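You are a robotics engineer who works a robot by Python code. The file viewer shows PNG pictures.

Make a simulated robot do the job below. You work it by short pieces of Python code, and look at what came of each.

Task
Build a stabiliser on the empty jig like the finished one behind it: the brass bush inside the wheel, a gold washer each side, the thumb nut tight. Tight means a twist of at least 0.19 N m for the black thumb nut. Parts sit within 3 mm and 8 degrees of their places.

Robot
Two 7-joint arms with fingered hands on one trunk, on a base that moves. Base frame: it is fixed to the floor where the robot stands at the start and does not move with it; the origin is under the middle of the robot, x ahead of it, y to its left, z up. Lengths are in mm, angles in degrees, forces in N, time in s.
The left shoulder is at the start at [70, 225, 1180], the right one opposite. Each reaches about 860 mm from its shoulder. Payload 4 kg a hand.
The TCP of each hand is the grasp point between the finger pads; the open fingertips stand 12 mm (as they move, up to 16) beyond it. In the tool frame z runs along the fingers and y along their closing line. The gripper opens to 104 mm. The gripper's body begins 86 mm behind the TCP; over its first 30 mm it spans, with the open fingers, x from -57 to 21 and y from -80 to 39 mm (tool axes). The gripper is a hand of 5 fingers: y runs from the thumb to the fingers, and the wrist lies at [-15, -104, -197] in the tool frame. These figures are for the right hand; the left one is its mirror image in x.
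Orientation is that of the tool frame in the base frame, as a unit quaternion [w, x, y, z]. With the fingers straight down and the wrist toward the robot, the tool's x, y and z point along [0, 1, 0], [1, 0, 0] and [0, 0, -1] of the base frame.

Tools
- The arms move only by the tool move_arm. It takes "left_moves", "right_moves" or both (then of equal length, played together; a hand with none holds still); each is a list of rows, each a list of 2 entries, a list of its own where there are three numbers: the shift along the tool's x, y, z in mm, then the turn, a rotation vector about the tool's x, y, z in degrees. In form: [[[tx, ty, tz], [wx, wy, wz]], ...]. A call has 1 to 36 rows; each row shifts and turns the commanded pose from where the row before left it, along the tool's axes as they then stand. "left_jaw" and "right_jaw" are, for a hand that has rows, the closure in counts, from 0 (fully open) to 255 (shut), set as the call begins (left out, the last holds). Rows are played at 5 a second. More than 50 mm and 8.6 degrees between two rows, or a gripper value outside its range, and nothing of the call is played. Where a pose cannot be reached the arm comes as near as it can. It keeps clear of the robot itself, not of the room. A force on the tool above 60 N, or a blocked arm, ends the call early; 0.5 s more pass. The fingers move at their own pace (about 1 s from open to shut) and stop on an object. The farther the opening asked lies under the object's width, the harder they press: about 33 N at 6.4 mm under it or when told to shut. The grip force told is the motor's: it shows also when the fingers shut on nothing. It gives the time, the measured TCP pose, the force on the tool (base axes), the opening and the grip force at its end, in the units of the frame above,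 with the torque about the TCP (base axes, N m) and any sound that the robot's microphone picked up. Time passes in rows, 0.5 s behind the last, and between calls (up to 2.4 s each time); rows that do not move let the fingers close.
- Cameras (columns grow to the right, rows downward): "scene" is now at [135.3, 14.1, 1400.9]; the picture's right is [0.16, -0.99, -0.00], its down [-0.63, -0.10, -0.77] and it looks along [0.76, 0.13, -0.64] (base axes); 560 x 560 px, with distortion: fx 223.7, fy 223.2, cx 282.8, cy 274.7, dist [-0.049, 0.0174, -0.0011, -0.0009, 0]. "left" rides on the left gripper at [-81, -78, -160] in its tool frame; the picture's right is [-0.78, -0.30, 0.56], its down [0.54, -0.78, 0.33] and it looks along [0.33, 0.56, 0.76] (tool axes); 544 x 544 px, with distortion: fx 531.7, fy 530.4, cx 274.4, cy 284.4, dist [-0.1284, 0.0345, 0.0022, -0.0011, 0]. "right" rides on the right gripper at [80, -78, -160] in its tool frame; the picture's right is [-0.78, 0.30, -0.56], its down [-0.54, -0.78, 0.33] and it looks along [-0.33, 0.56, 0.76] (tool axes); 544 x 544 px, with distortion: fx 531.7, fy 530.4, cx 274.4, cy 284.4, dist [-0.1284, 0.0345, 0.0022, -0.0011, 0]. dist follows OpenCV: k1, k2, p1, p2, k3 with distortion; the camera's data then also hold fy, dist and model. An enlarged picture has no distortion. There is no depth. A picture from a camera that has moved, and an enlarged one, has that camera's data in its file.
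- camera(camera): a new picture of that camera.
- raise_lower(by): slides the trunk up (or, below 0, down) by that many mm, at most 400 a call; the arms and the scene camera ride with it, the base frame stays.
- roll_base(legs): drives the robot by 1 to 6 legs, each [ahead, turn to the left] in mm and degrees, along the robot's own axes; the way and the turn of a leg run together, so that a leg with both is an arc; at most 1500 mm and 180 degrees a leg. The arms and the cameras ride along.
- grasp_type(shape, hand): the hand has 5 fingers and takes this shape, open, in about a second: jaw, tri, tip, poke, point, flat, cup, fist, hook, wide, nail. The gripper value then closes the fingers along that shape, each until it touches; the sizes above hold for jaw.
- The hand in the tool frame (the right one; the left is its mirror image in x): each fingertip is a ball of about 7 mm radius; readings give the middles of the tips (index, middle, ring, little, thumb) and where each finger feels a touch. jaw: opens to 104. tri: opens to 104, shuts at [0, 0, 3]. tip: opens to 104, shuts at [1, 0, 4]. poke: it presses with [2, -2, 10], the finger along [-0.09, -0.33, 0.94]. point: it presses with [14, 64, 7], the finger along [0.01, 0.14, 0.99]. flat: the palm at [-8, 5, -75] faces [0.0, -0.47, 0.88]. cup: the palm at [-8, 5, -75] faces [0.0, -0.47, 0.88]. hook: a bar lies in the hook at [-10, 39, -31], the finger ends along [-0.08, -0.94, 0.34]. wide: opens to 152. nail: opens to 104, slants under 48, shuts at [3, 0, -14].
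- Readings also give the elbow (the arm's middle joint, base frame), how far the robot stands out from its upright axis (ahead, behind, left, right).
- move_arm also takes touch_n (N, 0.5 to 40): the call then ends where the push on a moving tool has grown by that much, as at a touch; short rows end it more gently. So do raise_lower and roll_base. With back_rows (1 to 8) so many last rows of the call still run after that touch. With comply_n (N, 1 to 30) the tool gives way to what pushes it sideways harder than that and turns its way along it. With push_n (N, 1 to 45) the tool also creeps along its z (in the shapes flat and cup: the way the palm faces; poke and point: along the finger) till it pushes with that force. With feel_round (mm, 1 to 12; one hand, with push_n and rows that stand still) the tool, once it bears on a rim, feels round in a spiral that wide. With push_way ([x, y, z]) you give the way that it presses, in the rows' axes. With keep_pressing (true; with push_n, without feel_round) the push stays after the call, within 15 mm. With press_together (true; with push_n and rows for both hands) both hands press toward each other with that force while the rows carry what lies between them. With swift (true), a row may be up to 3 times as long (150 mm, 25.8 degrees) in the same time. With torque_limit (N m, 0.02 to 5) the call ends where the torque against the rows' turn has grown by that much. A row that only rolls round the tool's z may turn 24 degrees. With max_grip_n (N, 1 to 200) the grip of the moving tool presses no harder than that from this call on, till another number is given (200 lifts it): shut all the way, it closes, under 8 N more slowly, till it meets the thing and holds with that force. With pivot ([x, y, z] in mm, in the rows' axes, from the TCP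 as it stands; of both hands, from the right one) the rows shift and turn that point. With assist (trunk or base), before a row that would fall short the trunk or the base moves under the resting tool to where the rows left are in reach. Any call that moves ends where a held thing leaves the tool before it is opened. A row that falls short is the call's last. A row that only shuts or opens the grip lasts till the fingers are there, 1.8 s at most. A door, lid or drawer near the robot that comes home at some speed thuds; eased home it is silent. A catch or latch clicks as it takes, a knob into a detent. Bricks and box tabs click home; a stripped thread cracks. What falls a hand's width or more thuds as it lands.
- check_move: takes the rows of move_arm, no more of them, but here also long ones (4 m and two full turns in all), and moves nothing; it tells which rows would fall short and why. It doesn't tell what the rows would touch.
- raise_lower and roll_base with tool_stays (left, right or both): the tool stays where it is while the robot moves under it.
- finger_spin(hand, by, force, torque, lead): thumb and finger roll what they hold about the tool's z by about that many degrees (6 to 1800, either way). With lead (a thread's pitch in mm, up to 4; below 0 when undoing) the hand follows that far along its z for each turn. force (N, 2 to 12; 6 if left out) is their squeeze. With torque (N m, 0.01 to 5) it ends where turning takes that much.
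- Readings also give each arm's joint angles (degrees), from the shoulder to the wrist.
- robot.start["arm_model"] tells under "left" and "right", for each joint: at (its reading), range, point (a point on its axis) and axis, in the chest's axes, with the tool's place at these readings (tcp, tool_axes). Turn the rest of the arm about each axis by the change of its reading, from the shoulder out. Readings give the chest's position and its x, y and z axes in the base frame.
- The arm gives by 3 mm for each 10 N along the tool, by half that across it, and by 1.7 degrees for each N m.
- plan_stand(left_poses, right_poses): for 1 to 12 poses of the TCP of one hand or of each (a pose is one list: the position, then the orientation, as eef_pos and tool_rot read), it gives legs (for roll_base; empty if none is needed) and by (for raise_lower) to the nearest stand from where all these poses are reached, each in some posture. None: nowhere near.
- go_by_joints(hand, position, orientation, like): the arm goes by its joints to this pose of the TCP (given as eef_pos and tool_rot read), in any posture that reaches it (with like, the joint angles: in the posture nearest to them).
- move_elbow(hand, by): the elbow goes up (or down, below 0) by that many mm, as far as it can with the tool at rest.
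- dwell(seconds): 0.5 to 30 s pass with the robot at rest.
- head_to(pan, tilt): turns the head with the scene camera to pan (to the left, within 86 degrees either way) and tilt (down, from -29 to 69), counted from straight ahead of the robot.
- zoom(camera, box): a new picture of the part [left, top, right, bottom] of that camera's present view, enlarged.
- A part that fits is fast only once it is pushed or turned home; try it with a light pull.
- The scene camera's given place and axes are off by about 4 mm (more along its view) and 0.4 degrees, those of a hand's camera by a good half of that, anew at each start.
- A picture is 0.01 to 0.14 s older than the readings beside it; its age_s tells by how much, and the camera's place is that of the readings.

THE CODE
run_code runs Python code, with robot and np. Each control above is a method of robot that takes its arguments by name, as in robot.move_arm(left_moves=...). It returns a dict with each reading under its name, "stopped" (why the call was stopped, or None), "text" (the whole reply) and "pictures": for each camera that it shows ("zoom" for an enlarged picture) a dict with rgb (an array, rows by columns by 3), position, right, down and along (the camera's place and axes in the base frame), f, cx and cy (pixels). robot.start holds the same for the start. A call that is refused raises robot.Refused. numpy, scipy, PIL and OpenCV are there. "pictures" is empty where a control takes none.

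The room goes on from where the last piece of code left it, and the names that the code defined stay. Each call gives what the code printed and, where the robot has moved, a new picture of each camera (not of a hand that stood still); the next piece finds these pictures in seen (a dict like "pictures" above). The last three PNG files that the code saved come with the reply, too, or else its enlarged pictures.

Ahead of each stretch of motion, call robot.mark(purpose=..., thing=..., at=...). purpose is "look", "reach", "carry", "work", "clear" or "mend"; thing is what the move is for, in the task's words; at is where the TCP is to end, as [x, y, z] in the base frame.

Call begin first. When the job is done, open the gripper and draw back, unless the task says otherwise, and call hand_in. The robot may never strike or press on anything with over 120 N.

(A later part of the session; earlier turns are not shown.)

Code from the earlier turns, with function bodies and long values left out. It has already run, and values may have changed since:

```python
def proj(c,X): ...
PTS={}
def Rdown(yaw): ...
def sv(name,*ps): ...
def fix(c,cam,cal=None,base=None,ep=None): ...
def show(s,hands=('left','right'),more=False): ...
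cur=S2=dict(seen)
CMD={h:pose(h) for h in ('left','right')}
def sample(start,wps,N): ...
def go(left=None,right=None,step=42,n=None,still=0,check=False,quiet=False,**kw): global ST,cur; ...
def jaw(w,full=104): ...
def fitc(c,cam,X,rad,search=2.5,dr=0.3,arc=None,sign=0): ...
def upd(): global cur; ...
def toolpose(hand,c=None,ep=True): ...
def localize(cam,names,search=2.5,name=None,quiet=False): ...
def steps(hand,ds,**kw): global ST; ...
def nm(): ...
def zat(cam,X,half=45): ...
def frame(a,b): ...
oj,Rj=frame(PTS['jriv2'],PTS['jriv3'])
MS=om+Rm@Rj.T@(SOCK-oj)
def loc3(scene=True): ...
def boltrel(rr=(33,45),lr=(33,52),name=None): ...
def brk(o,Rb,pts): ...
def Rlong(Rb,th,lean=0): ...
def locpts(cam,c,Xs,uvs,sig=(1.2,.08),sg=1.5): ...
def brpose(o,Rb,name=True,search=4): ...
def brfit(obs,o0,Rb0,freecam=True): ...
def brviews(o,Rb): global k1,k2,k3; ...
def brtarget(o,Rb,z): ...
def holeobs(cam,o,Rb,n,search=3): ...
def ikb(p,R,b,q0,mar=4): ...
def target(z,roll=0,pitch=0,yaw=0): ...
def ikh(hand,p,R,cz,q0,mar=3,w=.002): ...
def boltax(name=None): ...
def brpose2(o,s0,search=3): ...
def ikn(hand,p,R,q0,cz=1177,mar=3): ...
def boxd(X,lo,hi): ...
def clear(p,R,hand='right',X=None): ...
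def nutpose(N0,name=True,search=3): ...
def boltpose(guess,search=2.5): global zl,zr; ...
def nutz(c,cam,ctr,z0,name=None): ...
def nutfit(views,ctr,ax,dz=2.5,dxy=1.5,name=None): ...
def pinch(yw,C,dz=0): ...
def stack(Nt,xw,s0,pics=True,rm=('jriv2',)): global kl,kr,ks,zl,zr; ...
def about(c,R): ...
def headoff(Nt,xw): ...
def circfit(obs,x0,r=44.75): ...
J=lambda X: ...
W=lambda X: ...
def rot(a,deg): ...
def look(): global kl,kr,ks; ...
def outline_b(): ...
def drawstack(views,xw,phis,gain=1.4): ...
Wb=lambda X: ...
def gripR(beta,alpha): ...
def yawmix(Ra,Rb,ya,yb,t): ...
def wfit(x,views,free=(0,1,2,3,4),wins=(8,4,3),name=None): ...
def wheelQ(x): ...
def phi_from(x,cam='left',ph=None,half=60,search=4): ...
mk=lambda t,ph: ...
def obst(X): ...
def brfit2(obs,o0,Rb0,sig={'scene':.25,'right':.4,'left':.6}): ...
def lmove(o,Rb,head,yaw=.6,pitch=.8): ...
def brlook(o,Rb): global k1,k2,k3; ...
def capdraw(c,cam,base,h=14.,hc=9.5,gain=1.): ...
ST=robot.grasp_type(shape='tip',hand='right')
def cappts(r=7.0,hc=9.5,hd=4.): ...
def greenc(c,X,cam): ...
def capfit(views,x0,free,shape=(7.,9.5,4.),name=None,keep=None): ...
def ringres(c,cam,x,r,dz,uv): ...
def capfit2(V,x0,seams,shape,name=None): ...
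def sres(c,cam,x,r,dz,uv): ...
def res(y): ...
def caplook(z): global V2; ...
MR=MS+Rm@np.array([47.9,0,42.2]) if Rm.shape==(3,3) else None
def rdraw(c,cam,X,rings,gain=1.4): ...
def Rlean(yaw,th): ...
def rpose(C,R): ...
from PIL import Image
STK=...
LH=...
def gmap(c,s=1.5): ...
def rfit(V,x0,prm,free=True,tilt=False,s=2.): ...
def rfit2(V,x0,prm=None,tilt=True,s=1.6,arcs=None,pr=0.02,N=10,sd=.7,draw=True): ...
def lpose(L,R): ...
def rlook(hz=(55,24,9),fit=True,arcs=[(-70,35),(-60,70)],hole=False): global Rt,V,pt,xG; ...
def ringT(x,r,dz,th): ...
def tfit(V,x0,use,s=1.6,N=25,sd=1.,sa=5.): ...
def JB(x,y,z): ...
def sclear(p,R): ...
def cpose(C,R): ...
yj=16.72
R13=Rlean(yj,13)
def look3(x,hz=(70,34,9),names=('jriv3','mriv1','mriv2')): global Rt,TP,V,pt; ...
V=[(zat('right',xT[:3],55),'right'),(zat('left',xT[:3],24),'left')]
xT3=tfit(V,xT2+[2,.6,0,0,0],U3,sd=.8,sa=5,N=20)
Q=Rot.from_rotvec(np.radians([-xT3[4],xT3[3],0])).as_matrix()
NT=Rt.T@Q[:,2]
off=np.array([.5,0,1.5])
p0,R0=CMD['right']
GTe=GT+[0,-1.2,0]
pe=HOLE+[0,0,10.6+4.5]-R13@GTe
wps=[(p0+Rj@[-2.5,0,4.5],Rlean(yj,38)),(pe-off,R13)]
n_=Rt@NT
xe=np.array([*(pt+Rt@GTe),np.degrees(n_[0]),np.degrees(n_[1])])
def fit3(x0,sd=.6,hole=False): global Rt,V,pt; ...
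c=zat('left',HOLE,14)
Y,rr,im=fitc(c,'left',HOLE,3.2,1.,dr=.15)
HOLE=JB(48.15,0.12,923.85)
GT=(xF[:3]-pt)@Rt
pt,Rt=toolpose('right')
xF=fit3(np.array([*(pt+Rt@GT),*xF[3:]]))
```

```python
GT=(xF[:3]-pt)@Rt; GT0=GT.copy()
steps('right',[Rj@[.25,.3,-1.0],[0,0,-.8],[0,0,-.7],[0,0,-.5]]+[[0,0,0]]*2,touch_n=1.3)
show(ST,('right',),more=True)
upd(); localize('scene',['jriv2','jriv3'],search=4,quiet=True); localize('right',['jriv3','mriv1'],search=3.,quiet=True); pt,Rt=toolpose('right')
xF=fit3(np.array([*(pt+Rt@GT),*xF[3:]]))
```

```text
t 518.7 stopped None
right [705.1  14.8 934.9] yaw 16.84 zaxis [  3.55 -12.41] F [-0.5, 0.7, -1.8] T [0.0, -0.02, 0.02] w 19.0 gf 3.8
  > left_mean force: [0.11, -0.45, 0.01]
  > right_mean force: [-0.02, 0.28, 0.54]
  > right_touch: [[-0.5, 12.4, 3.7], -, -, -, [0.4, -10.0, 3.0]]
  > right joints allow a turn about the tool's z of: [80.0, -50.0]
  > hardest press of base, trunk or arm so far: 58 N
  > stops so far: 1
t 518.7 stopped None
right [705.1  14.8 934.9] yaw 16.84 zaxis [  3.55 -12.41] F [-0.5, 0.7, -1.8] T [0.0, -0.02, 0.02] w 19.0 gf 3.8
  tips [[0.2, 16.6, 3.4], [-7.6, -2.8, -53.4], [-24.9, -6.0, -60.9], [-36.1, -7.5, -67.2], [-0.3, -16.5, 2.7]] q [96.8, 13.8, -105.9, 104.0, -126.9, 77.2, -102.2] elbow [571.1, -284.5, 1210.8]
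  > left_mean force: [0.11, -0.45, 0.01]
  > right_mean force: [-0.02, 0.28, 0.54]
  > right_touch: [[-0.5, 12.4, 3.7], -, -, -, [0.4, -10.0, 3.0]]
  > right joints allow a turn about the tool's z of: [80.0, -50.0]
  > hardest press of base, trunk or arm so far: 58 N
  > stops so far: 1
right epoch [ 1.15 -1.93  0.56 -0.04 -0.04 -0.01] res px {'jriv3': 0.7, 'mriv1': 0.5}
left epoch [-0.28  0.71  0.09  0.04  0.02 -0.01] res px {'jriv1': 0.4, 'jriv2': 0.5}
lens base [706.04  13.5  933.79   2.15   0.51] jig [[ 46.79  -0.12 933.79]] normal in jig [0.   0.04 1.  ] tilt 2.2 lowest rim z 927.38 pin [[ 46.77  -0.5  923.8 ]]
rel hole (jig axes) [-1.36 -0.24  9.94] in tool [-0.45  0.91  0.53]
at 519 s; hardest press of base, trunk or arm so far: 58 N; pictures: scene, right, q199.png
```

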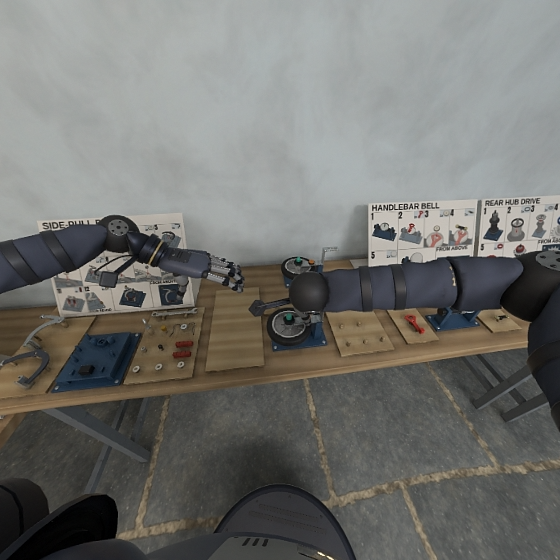

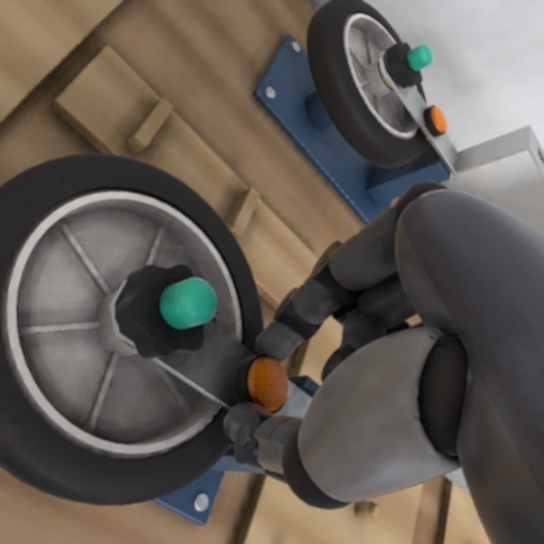

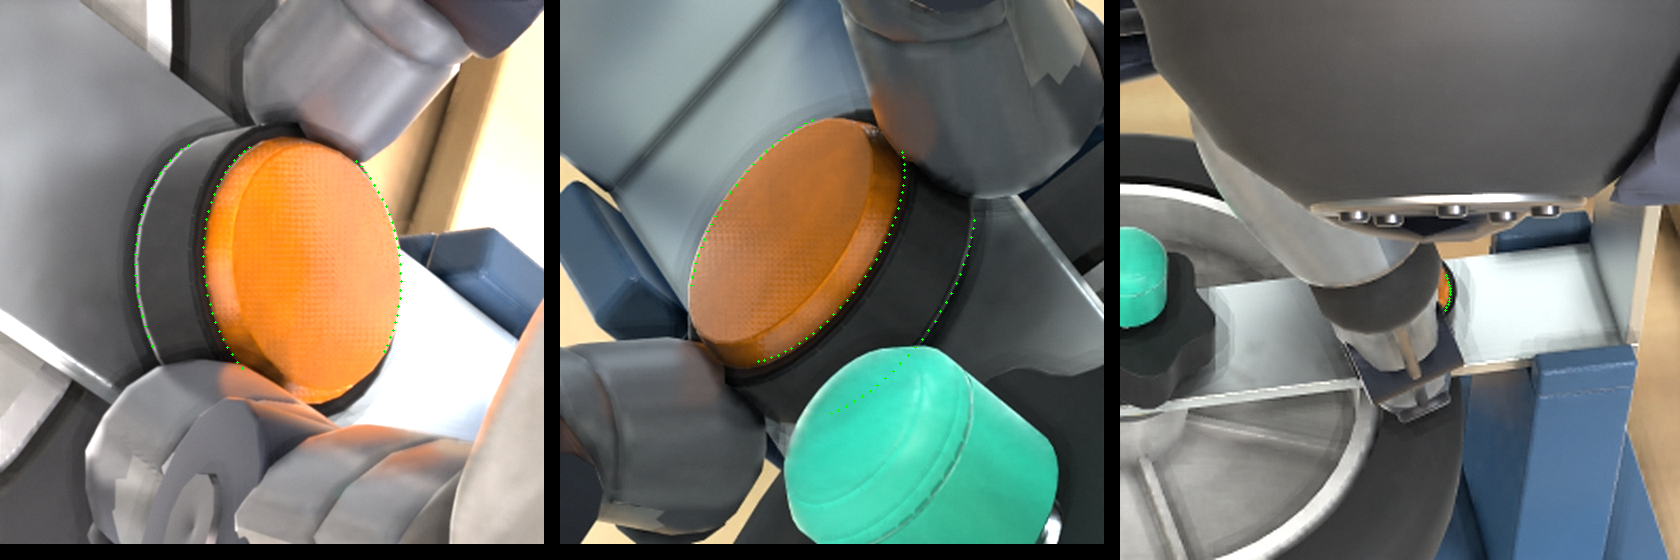

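```python
steps('right',[[0,0,-.6],[0,0,-.5],[0,0,-.4]]+[[0,0,0]]*4,touch_n=1.3)
show(ST,('right',),more=True)
upd(); localize('scene',['jriv2','jriv3'],search=4,quiet=True); localize('right',['jriv3','mriv1'],search=3.,quiet=True); pt,Rt=toolpose('right')
print('by hand rel hole',Rj.T@(pt+Rt@GT0-HOLE))
def fit3(x0,sd=.3,hole=False):
    global pt,Rt,V
    localize('right',['jriv3','mriv1'],search=3.)
    localize('left',['jriv1','jriv2']+(['hole'] if hole else []),search=2.5)
    pt,Rt=toolpose('right')
    V=[(zat('right',x0[:3]-[0,0,3],55),'right'),(zat('left',x0[:3]-[0,0,3],24),'left'),(zat('scene',x0[:3],5),'scene')]
    x=tfit(V,x0,[[(9.64,0,-70,45),(10.7,-6,-70,25),(9.23,1.82,130,230)],[(9.64,0,-60,70),(10.7,-6,15,50),(9.23,1.82,130,230)],[(10.75,-.3,70,115),(9.64,0,70,115)]],sd=sd,sa=2,N=16)
    print('rel hole (jig axes)',(Rj.T@(x[:3]-HOLE)).round(2),'in tool',((x[:3]-pt)@Rt).round(2)); return x
xF=fit3(np.array([*(pt+Rt@GT0),*xF[3:]]))
```

```text
t 520.3 stopped None
right [705.4  16.3 935.3] yaw 16.84 zaxis [  3.64 -12.48] F [-0.7, 0.6, 2.1] T [-0.01, 0.07, -0.03] w 17.3 gf 2.8
  > left_mean force: [0.09, 0.07, -0.09]
  > right_mean force: [-0.03, 0.51, 2.93]
  > right_touch: [[0.0, 10.3, 3.7], -, -, -, [-1.0, -10.2, 3.9]]
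  > right joints allow a turn about the tool's z of: [80.0, -50.0]
  > heard: snap
  > hardest press of base, trunk or arm so far: 58 N
  > stops so far: 1
t 520.3 stopped None
right [705.4  16.3 935.3] yaw 16.84 zaxis [  3.64 -12.48] F [-0.7, 0.6, 2.1] T [-0.01, 0.07, -0.03] w 17.3 gf 2.8
  tips [[0.8, 13.1, 2.8], [-7.6, -2.8, -53.4], [-24.9, -6.0, -60.9], [-36.4, -6.9, -67.0], [0.0, -12.7, 1.7]] q [96.7, 13.5, -105.9, 103.7, -127.0, 77.2, -102.2] elbow [570.4, -282.1, 1213.1]
  > left_mean force: [0.09, 0.07, -0.09]
  > right_mean force: [-0.03, 0.51, 2.93]
  > right_touch: [[0.0, 10.3, 3.7], -, -, -, [-1.0, -10.2, 3.9]]
  > right joints allow a turn about the tool's z of: [80.0, -50.0]
  > heard: snap
  > hardest press of base, trunk or arm so far: 58 N
  > stops so far: 1
by hand rel hole [-2.16  0.72  8.49]
right epoch [-0.3   0.26 -0.76  0.01  0.01 -0.01] res px {'jriv3': 0.7, 'mriv1': 0.5}
left epoch [-0.3  -0.34  0.1  -0.02  0.02  0.01] res px {'jriv1': 0.2, 'jriv2': 0.6}
lens base [706.97  12.11 930.19  -0.27   0.27] jig [[ 48.39   0.37 930.19]] normal in jig [-0.01 -0.    1.  ] tilt 0.4 lowest rim z 924.12 pin [[ 48.45   0.4  920.19]]
rel hole (jig axes) [0.24 0.25 6.34] in tool [-3.05  0.88  4.06]
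at 520 s; hardest press of base, trunk or arm so far: 58 N; pictures: scene, q200.png
```

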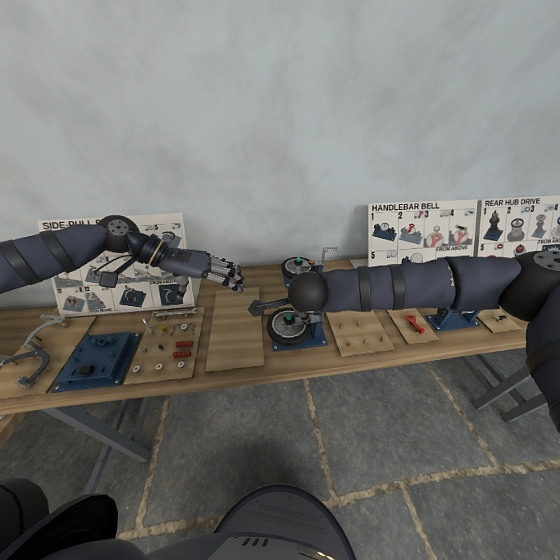

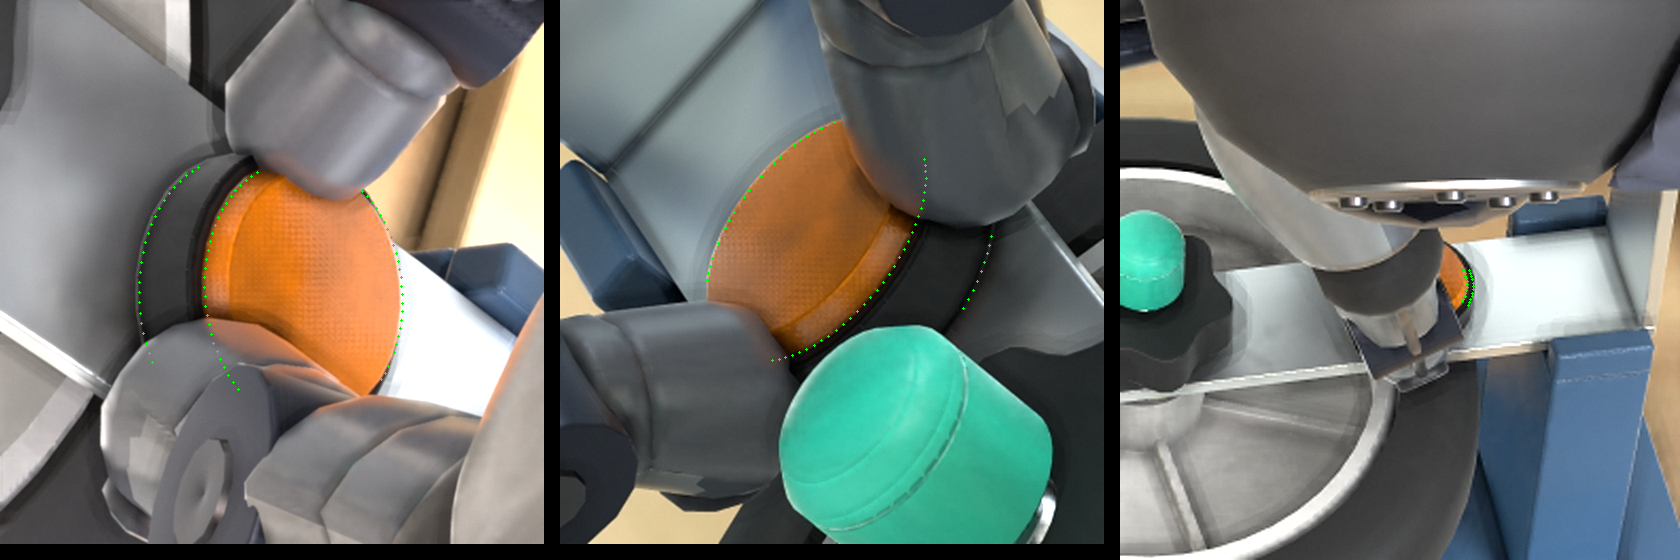

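```python
p0,R0=CMD['right']; pl,Rl=CMD['left']
wr=[(p0+[0,1,28],R0),(np.array([698,16,1015.]),Rlean(yj,11)),(np.array([660,-40,1060.]),Rlean(14,6)),(np.array([620,-130,1070.]),Rdown(10))]
wl=[(pl+[-50,35,35],Rl)]
for (p,R),(p2,R2) in zip(sample(CMD['right'],wr,12),sample(CMD['left'],wl,12)): print(p.round(0),'tab %.0f/%.0f stack %.0f left %.0f'%(sclear(p+off,R),clear(p+off,R),clear(p+off,R,X=STK),clear(p,R,X=LH+p2-pl)))
go(right=wr,left=wl,n=12,check=True)
```

```text
[705.  14. 942.] tab 13/9 stack 18 left 69
[705.  15. 959.] tab 25/25 stack 23 left 70
[704.  16. 982.] tab 44/29 stack 32 left 78
[ 700.   16. 1008.] tab 64/36 stack 50 left 92
[ 692.   11. 1029.] tab 80/49 stack 70 left 109
[ 677.  -10. 1047.] tab 93/60 stack 94 left 142
[ 662.  -36. 1059.] tab 107/68 stack 116 left 176
[ 650.  -59. 1064.] tab 117/74 stack 134 left 201
[ 639.  -81. 1067.] tab 128/83 stack 153 left 226
[ 631. -102. 1069.] tab 137/91 stack 167 left 248
[ 624. -119. 1070.] tab 145/98 stack 177 left 266
[ 620. -130. 1070.] tab 151/103 stack 184 left 278
12 rows every row is in reach
left fingertips at the last pose, as now bent (base frame): [[614.0, 205.0, 1084.0], [631.0, 207.0, 1084.0], [646.0, 211.0, 1091.0], [659.0, 221.0, 1111.0], [601.0, 357.0, 1048.0]]
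right fingertips at the last pose, as now bent (base frame): [[633.0, -127.0, 1069.0], [619.0, -138.0, 1126.0], [619.0, -156.0, 1133.0], [620.0, -168.0, 1139.0], [608.0, -132.0, 1070.0]]
at 520 s; hardest press of base, trunk or arm so far: 58 N; pictures: scene
```

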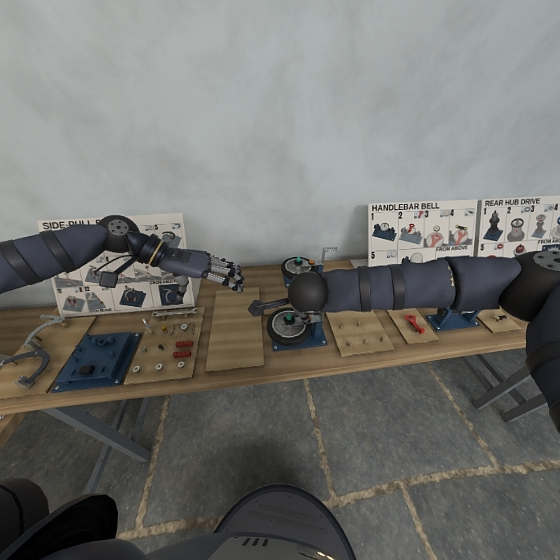

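```python
robot.mark(purpose='clear',thing='stabiliser',at=[620,-130,1070])
wr=[(p0+[0,1,28],R0),(np.array([698,16,1015.]),Rlean(yj,11)),(np.array([660,-40,1060.]),Rlean(14,6)),(np.array([620,-130,1070.]),Rdown(10))]
go(right=wr,left=wl,n=14,right_jaw=jaw(48))
upd()
localize('scene',['jriv2','jriv3','mriv1','mriv2'],search=4); localize('left',['jriv1','jriv2'],search=3)
A=JB(35,0,925); M=A+(MS-JB(0,0,889.15))
sv(nm(),zat('scene',A,38),zat('scene',M,26),zat('left',A,110))
```

```text
t 523.6 stopped None
left [ 611.7  278.5 1057.1] yaw -82.95 zaxis [  8.47 -12.28] F [0.1, 0.6, 0.0] T [-0.01, -0.01, -0.04] w 141.1 gf 0.1
right [ 619.8 -129.5 1072.9] yaw 9.98 zaxis [0.06 0.25] F [-0.2, -0.1, -0.7] T [-0.02, 0.05, -0.03] w 46.9 gf 0.1
  > left joints allow a turn about the tool's z of: [140.0, -190.0]
  > right joints allow a turn about the tool's z of: [310.0, -40.0]
  > hardest press of base, trunk or arm so far: 58 N
  > stops so far: 1
scene epoch [ 0.   -0.08  0.1  -0.   -0.   -0.  ] res px {'jriv2': 0.5, 'jriv3': 0.2, 'mriv1': 0.3, 'mriv2': 0.4}
left epoch [ 0.11  0.01 -0.06  0.   -0.01  0.  ] res px {'jriv1': 0.4, 'jriv2': 0.5}
at 524 s; hardest press of base, trunk or arm so far: 58 N; pictures: scene, right, left, q201.png
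```

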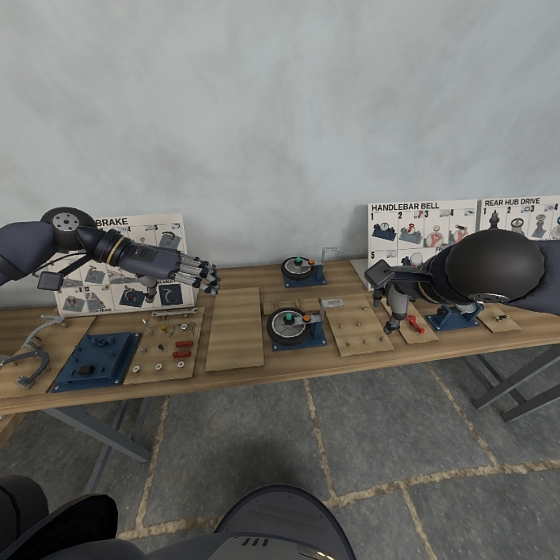

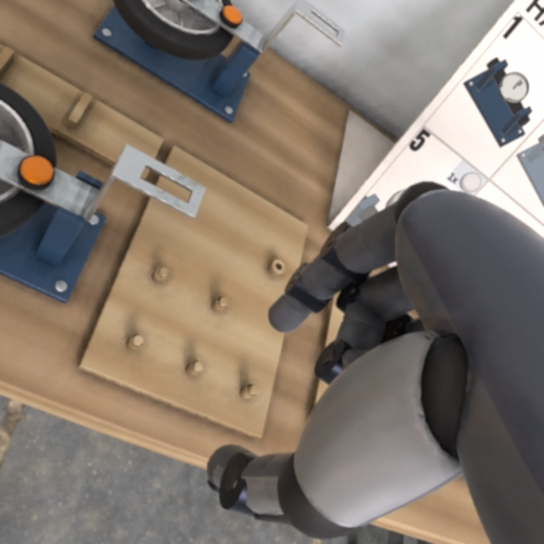

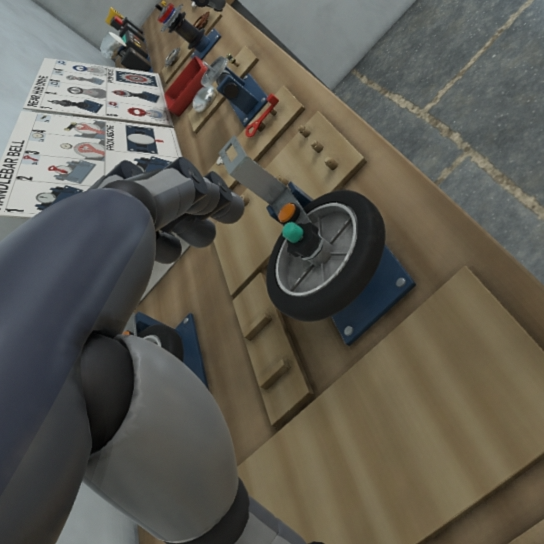

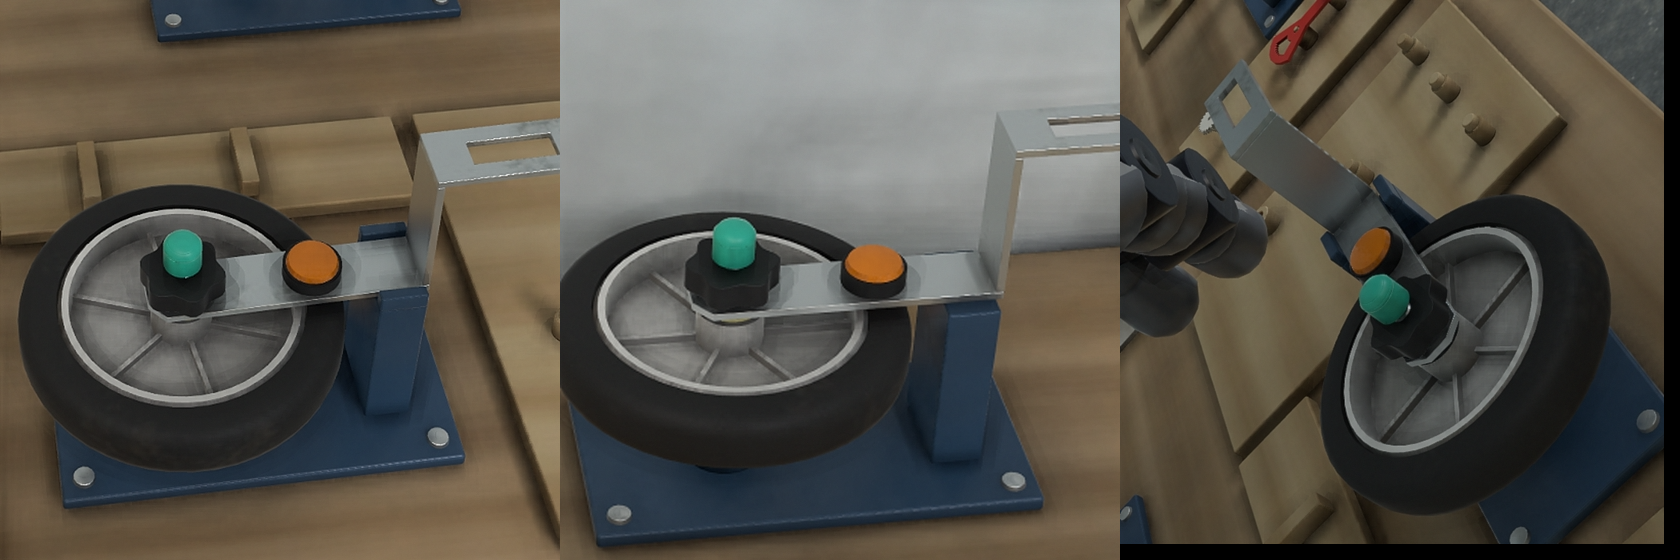

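```python
localize('right',['jriv3','mriv1','mriv2','peg1','peg3'],search=3.)
U=[(9.64,0,-70,70),(10.7,-6,-60,60),(9.23,1.82,130,230)]
L=HOLE+[0,0,6.2]
xa=tfit([(zat('right',L,30),'right'),(zat('scene',L,8),'scene')],np.array([*L,0,0]),[U,U],sd=.5,sa=2,N=10)
print('mine rel socket',(Rj.T@(xa[:3]-JB(0,0,889.15))).round(2))
xb=tfit([(zat('right',MR,20),'right'),(zat('scene',MR,8),'scene')],np.array([*MR,0,0]),[U,U],sd=.8,sa=2,N=14)
print('model rel socket',(Rj.T@(xb[:3]-MS)).round(2))
# the same rings drawn on both, measured from each socket
rg=[(7.05,60.5,(255,0,0)),(7.05,50.3,(255,0,0)),(15,46.4,(255,255,0)),(43.5,27.95,(0,255,0))]
S0=np.array([692.4,58.9,889.15])
sv(nm(),rdraw(zat('scene',S0+[0,0,40],18),'scene',S0,rg,1.2),rdraw(zat('scene',MS+[0,0,40],14),'scene',MS,rg,1.2),rdraw(zat('left',S0+[0,0,40],60),'left',S0,rg,1.5))
```

```text
right epoch [ 0.45 -1.39 -0.34 -0.06 -0.04 -0.07] res px {'jriv3': 1.8, 'mriv1': 1.5, 'mriv2': 1.4, 'peg1': 1.7, 'peg3': 2.6}
lens base [707.09  12.24 929.8   -0.29   0.24] jig [[ 48.3    0.52 929.8 ]] normal in jig [-0.01 -0.    1.  ] tilt 0.4 lowest rim z 923.73 pin [[ 48.36   0.55 919.8 ]]
mine rel socket [48.3   0.52 40.65]
lens base [965.19  17.01 931.3   -0.35  -0.06] jig [[117.97 249.08 931.3 ]] normal in jig [-0.   -0.01  1.  ] tilt 0.4 lowest rim z 925.23 pin [[117.98 249.14 921.3 ]]
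model rel socket [47.48 -1.51 42.57]
at 524 s; hardest press of base, trunk or arm so far: 58 N; pictures: q202.png, q203.png, q204.png
```

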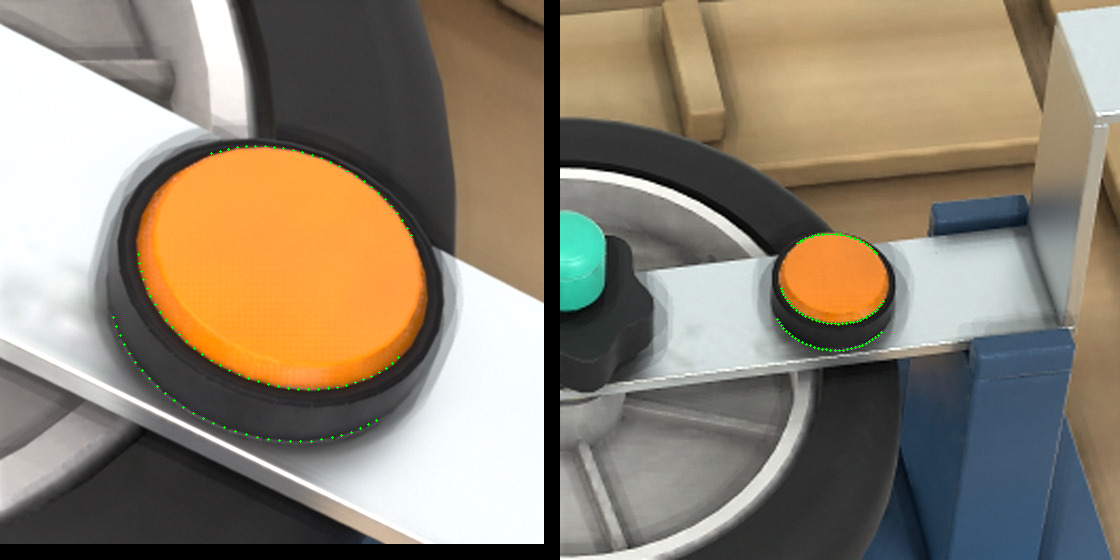

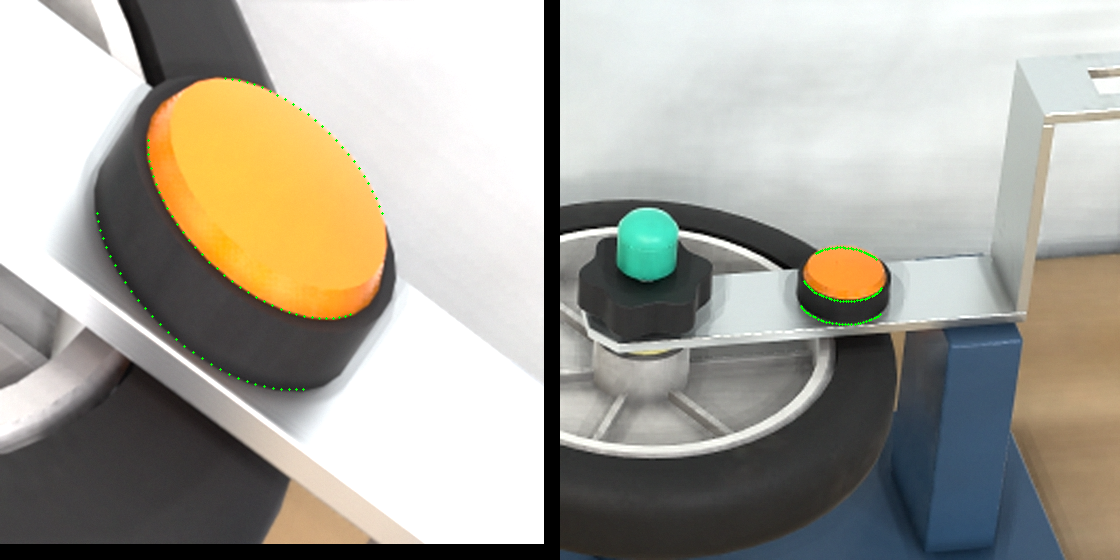

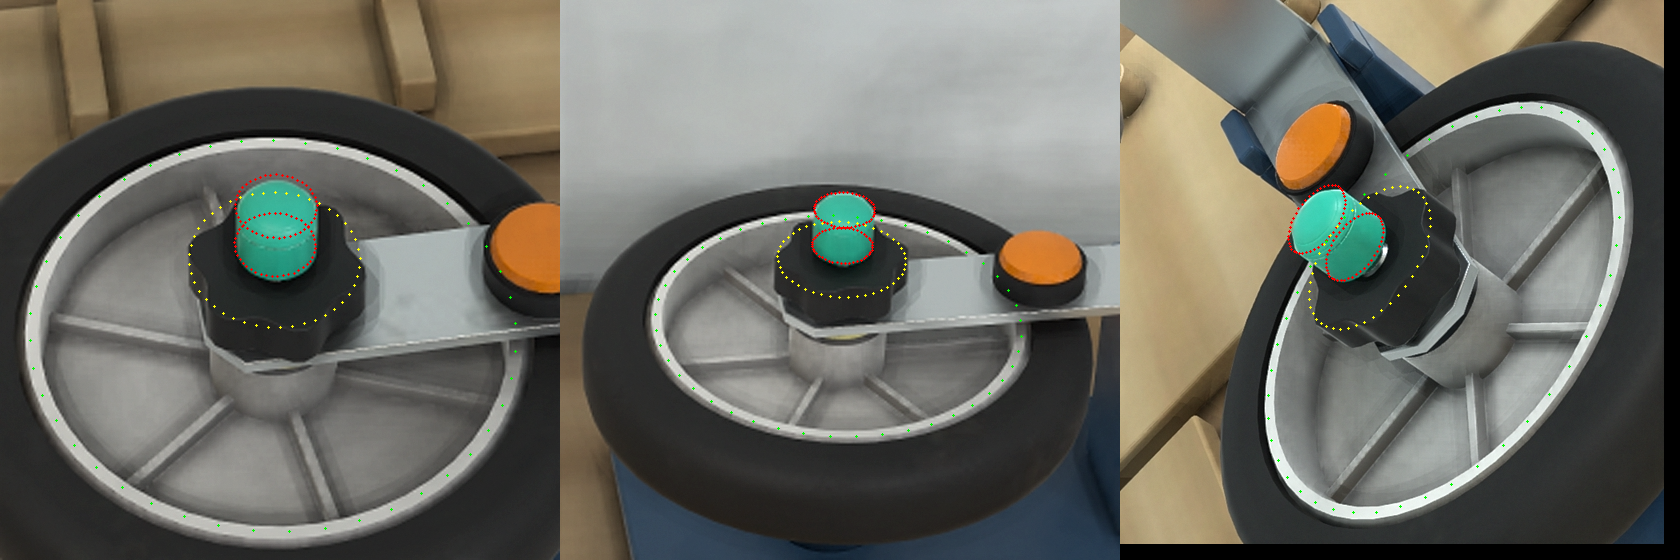

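Request:
hand_in()

```text
Handed in.
```

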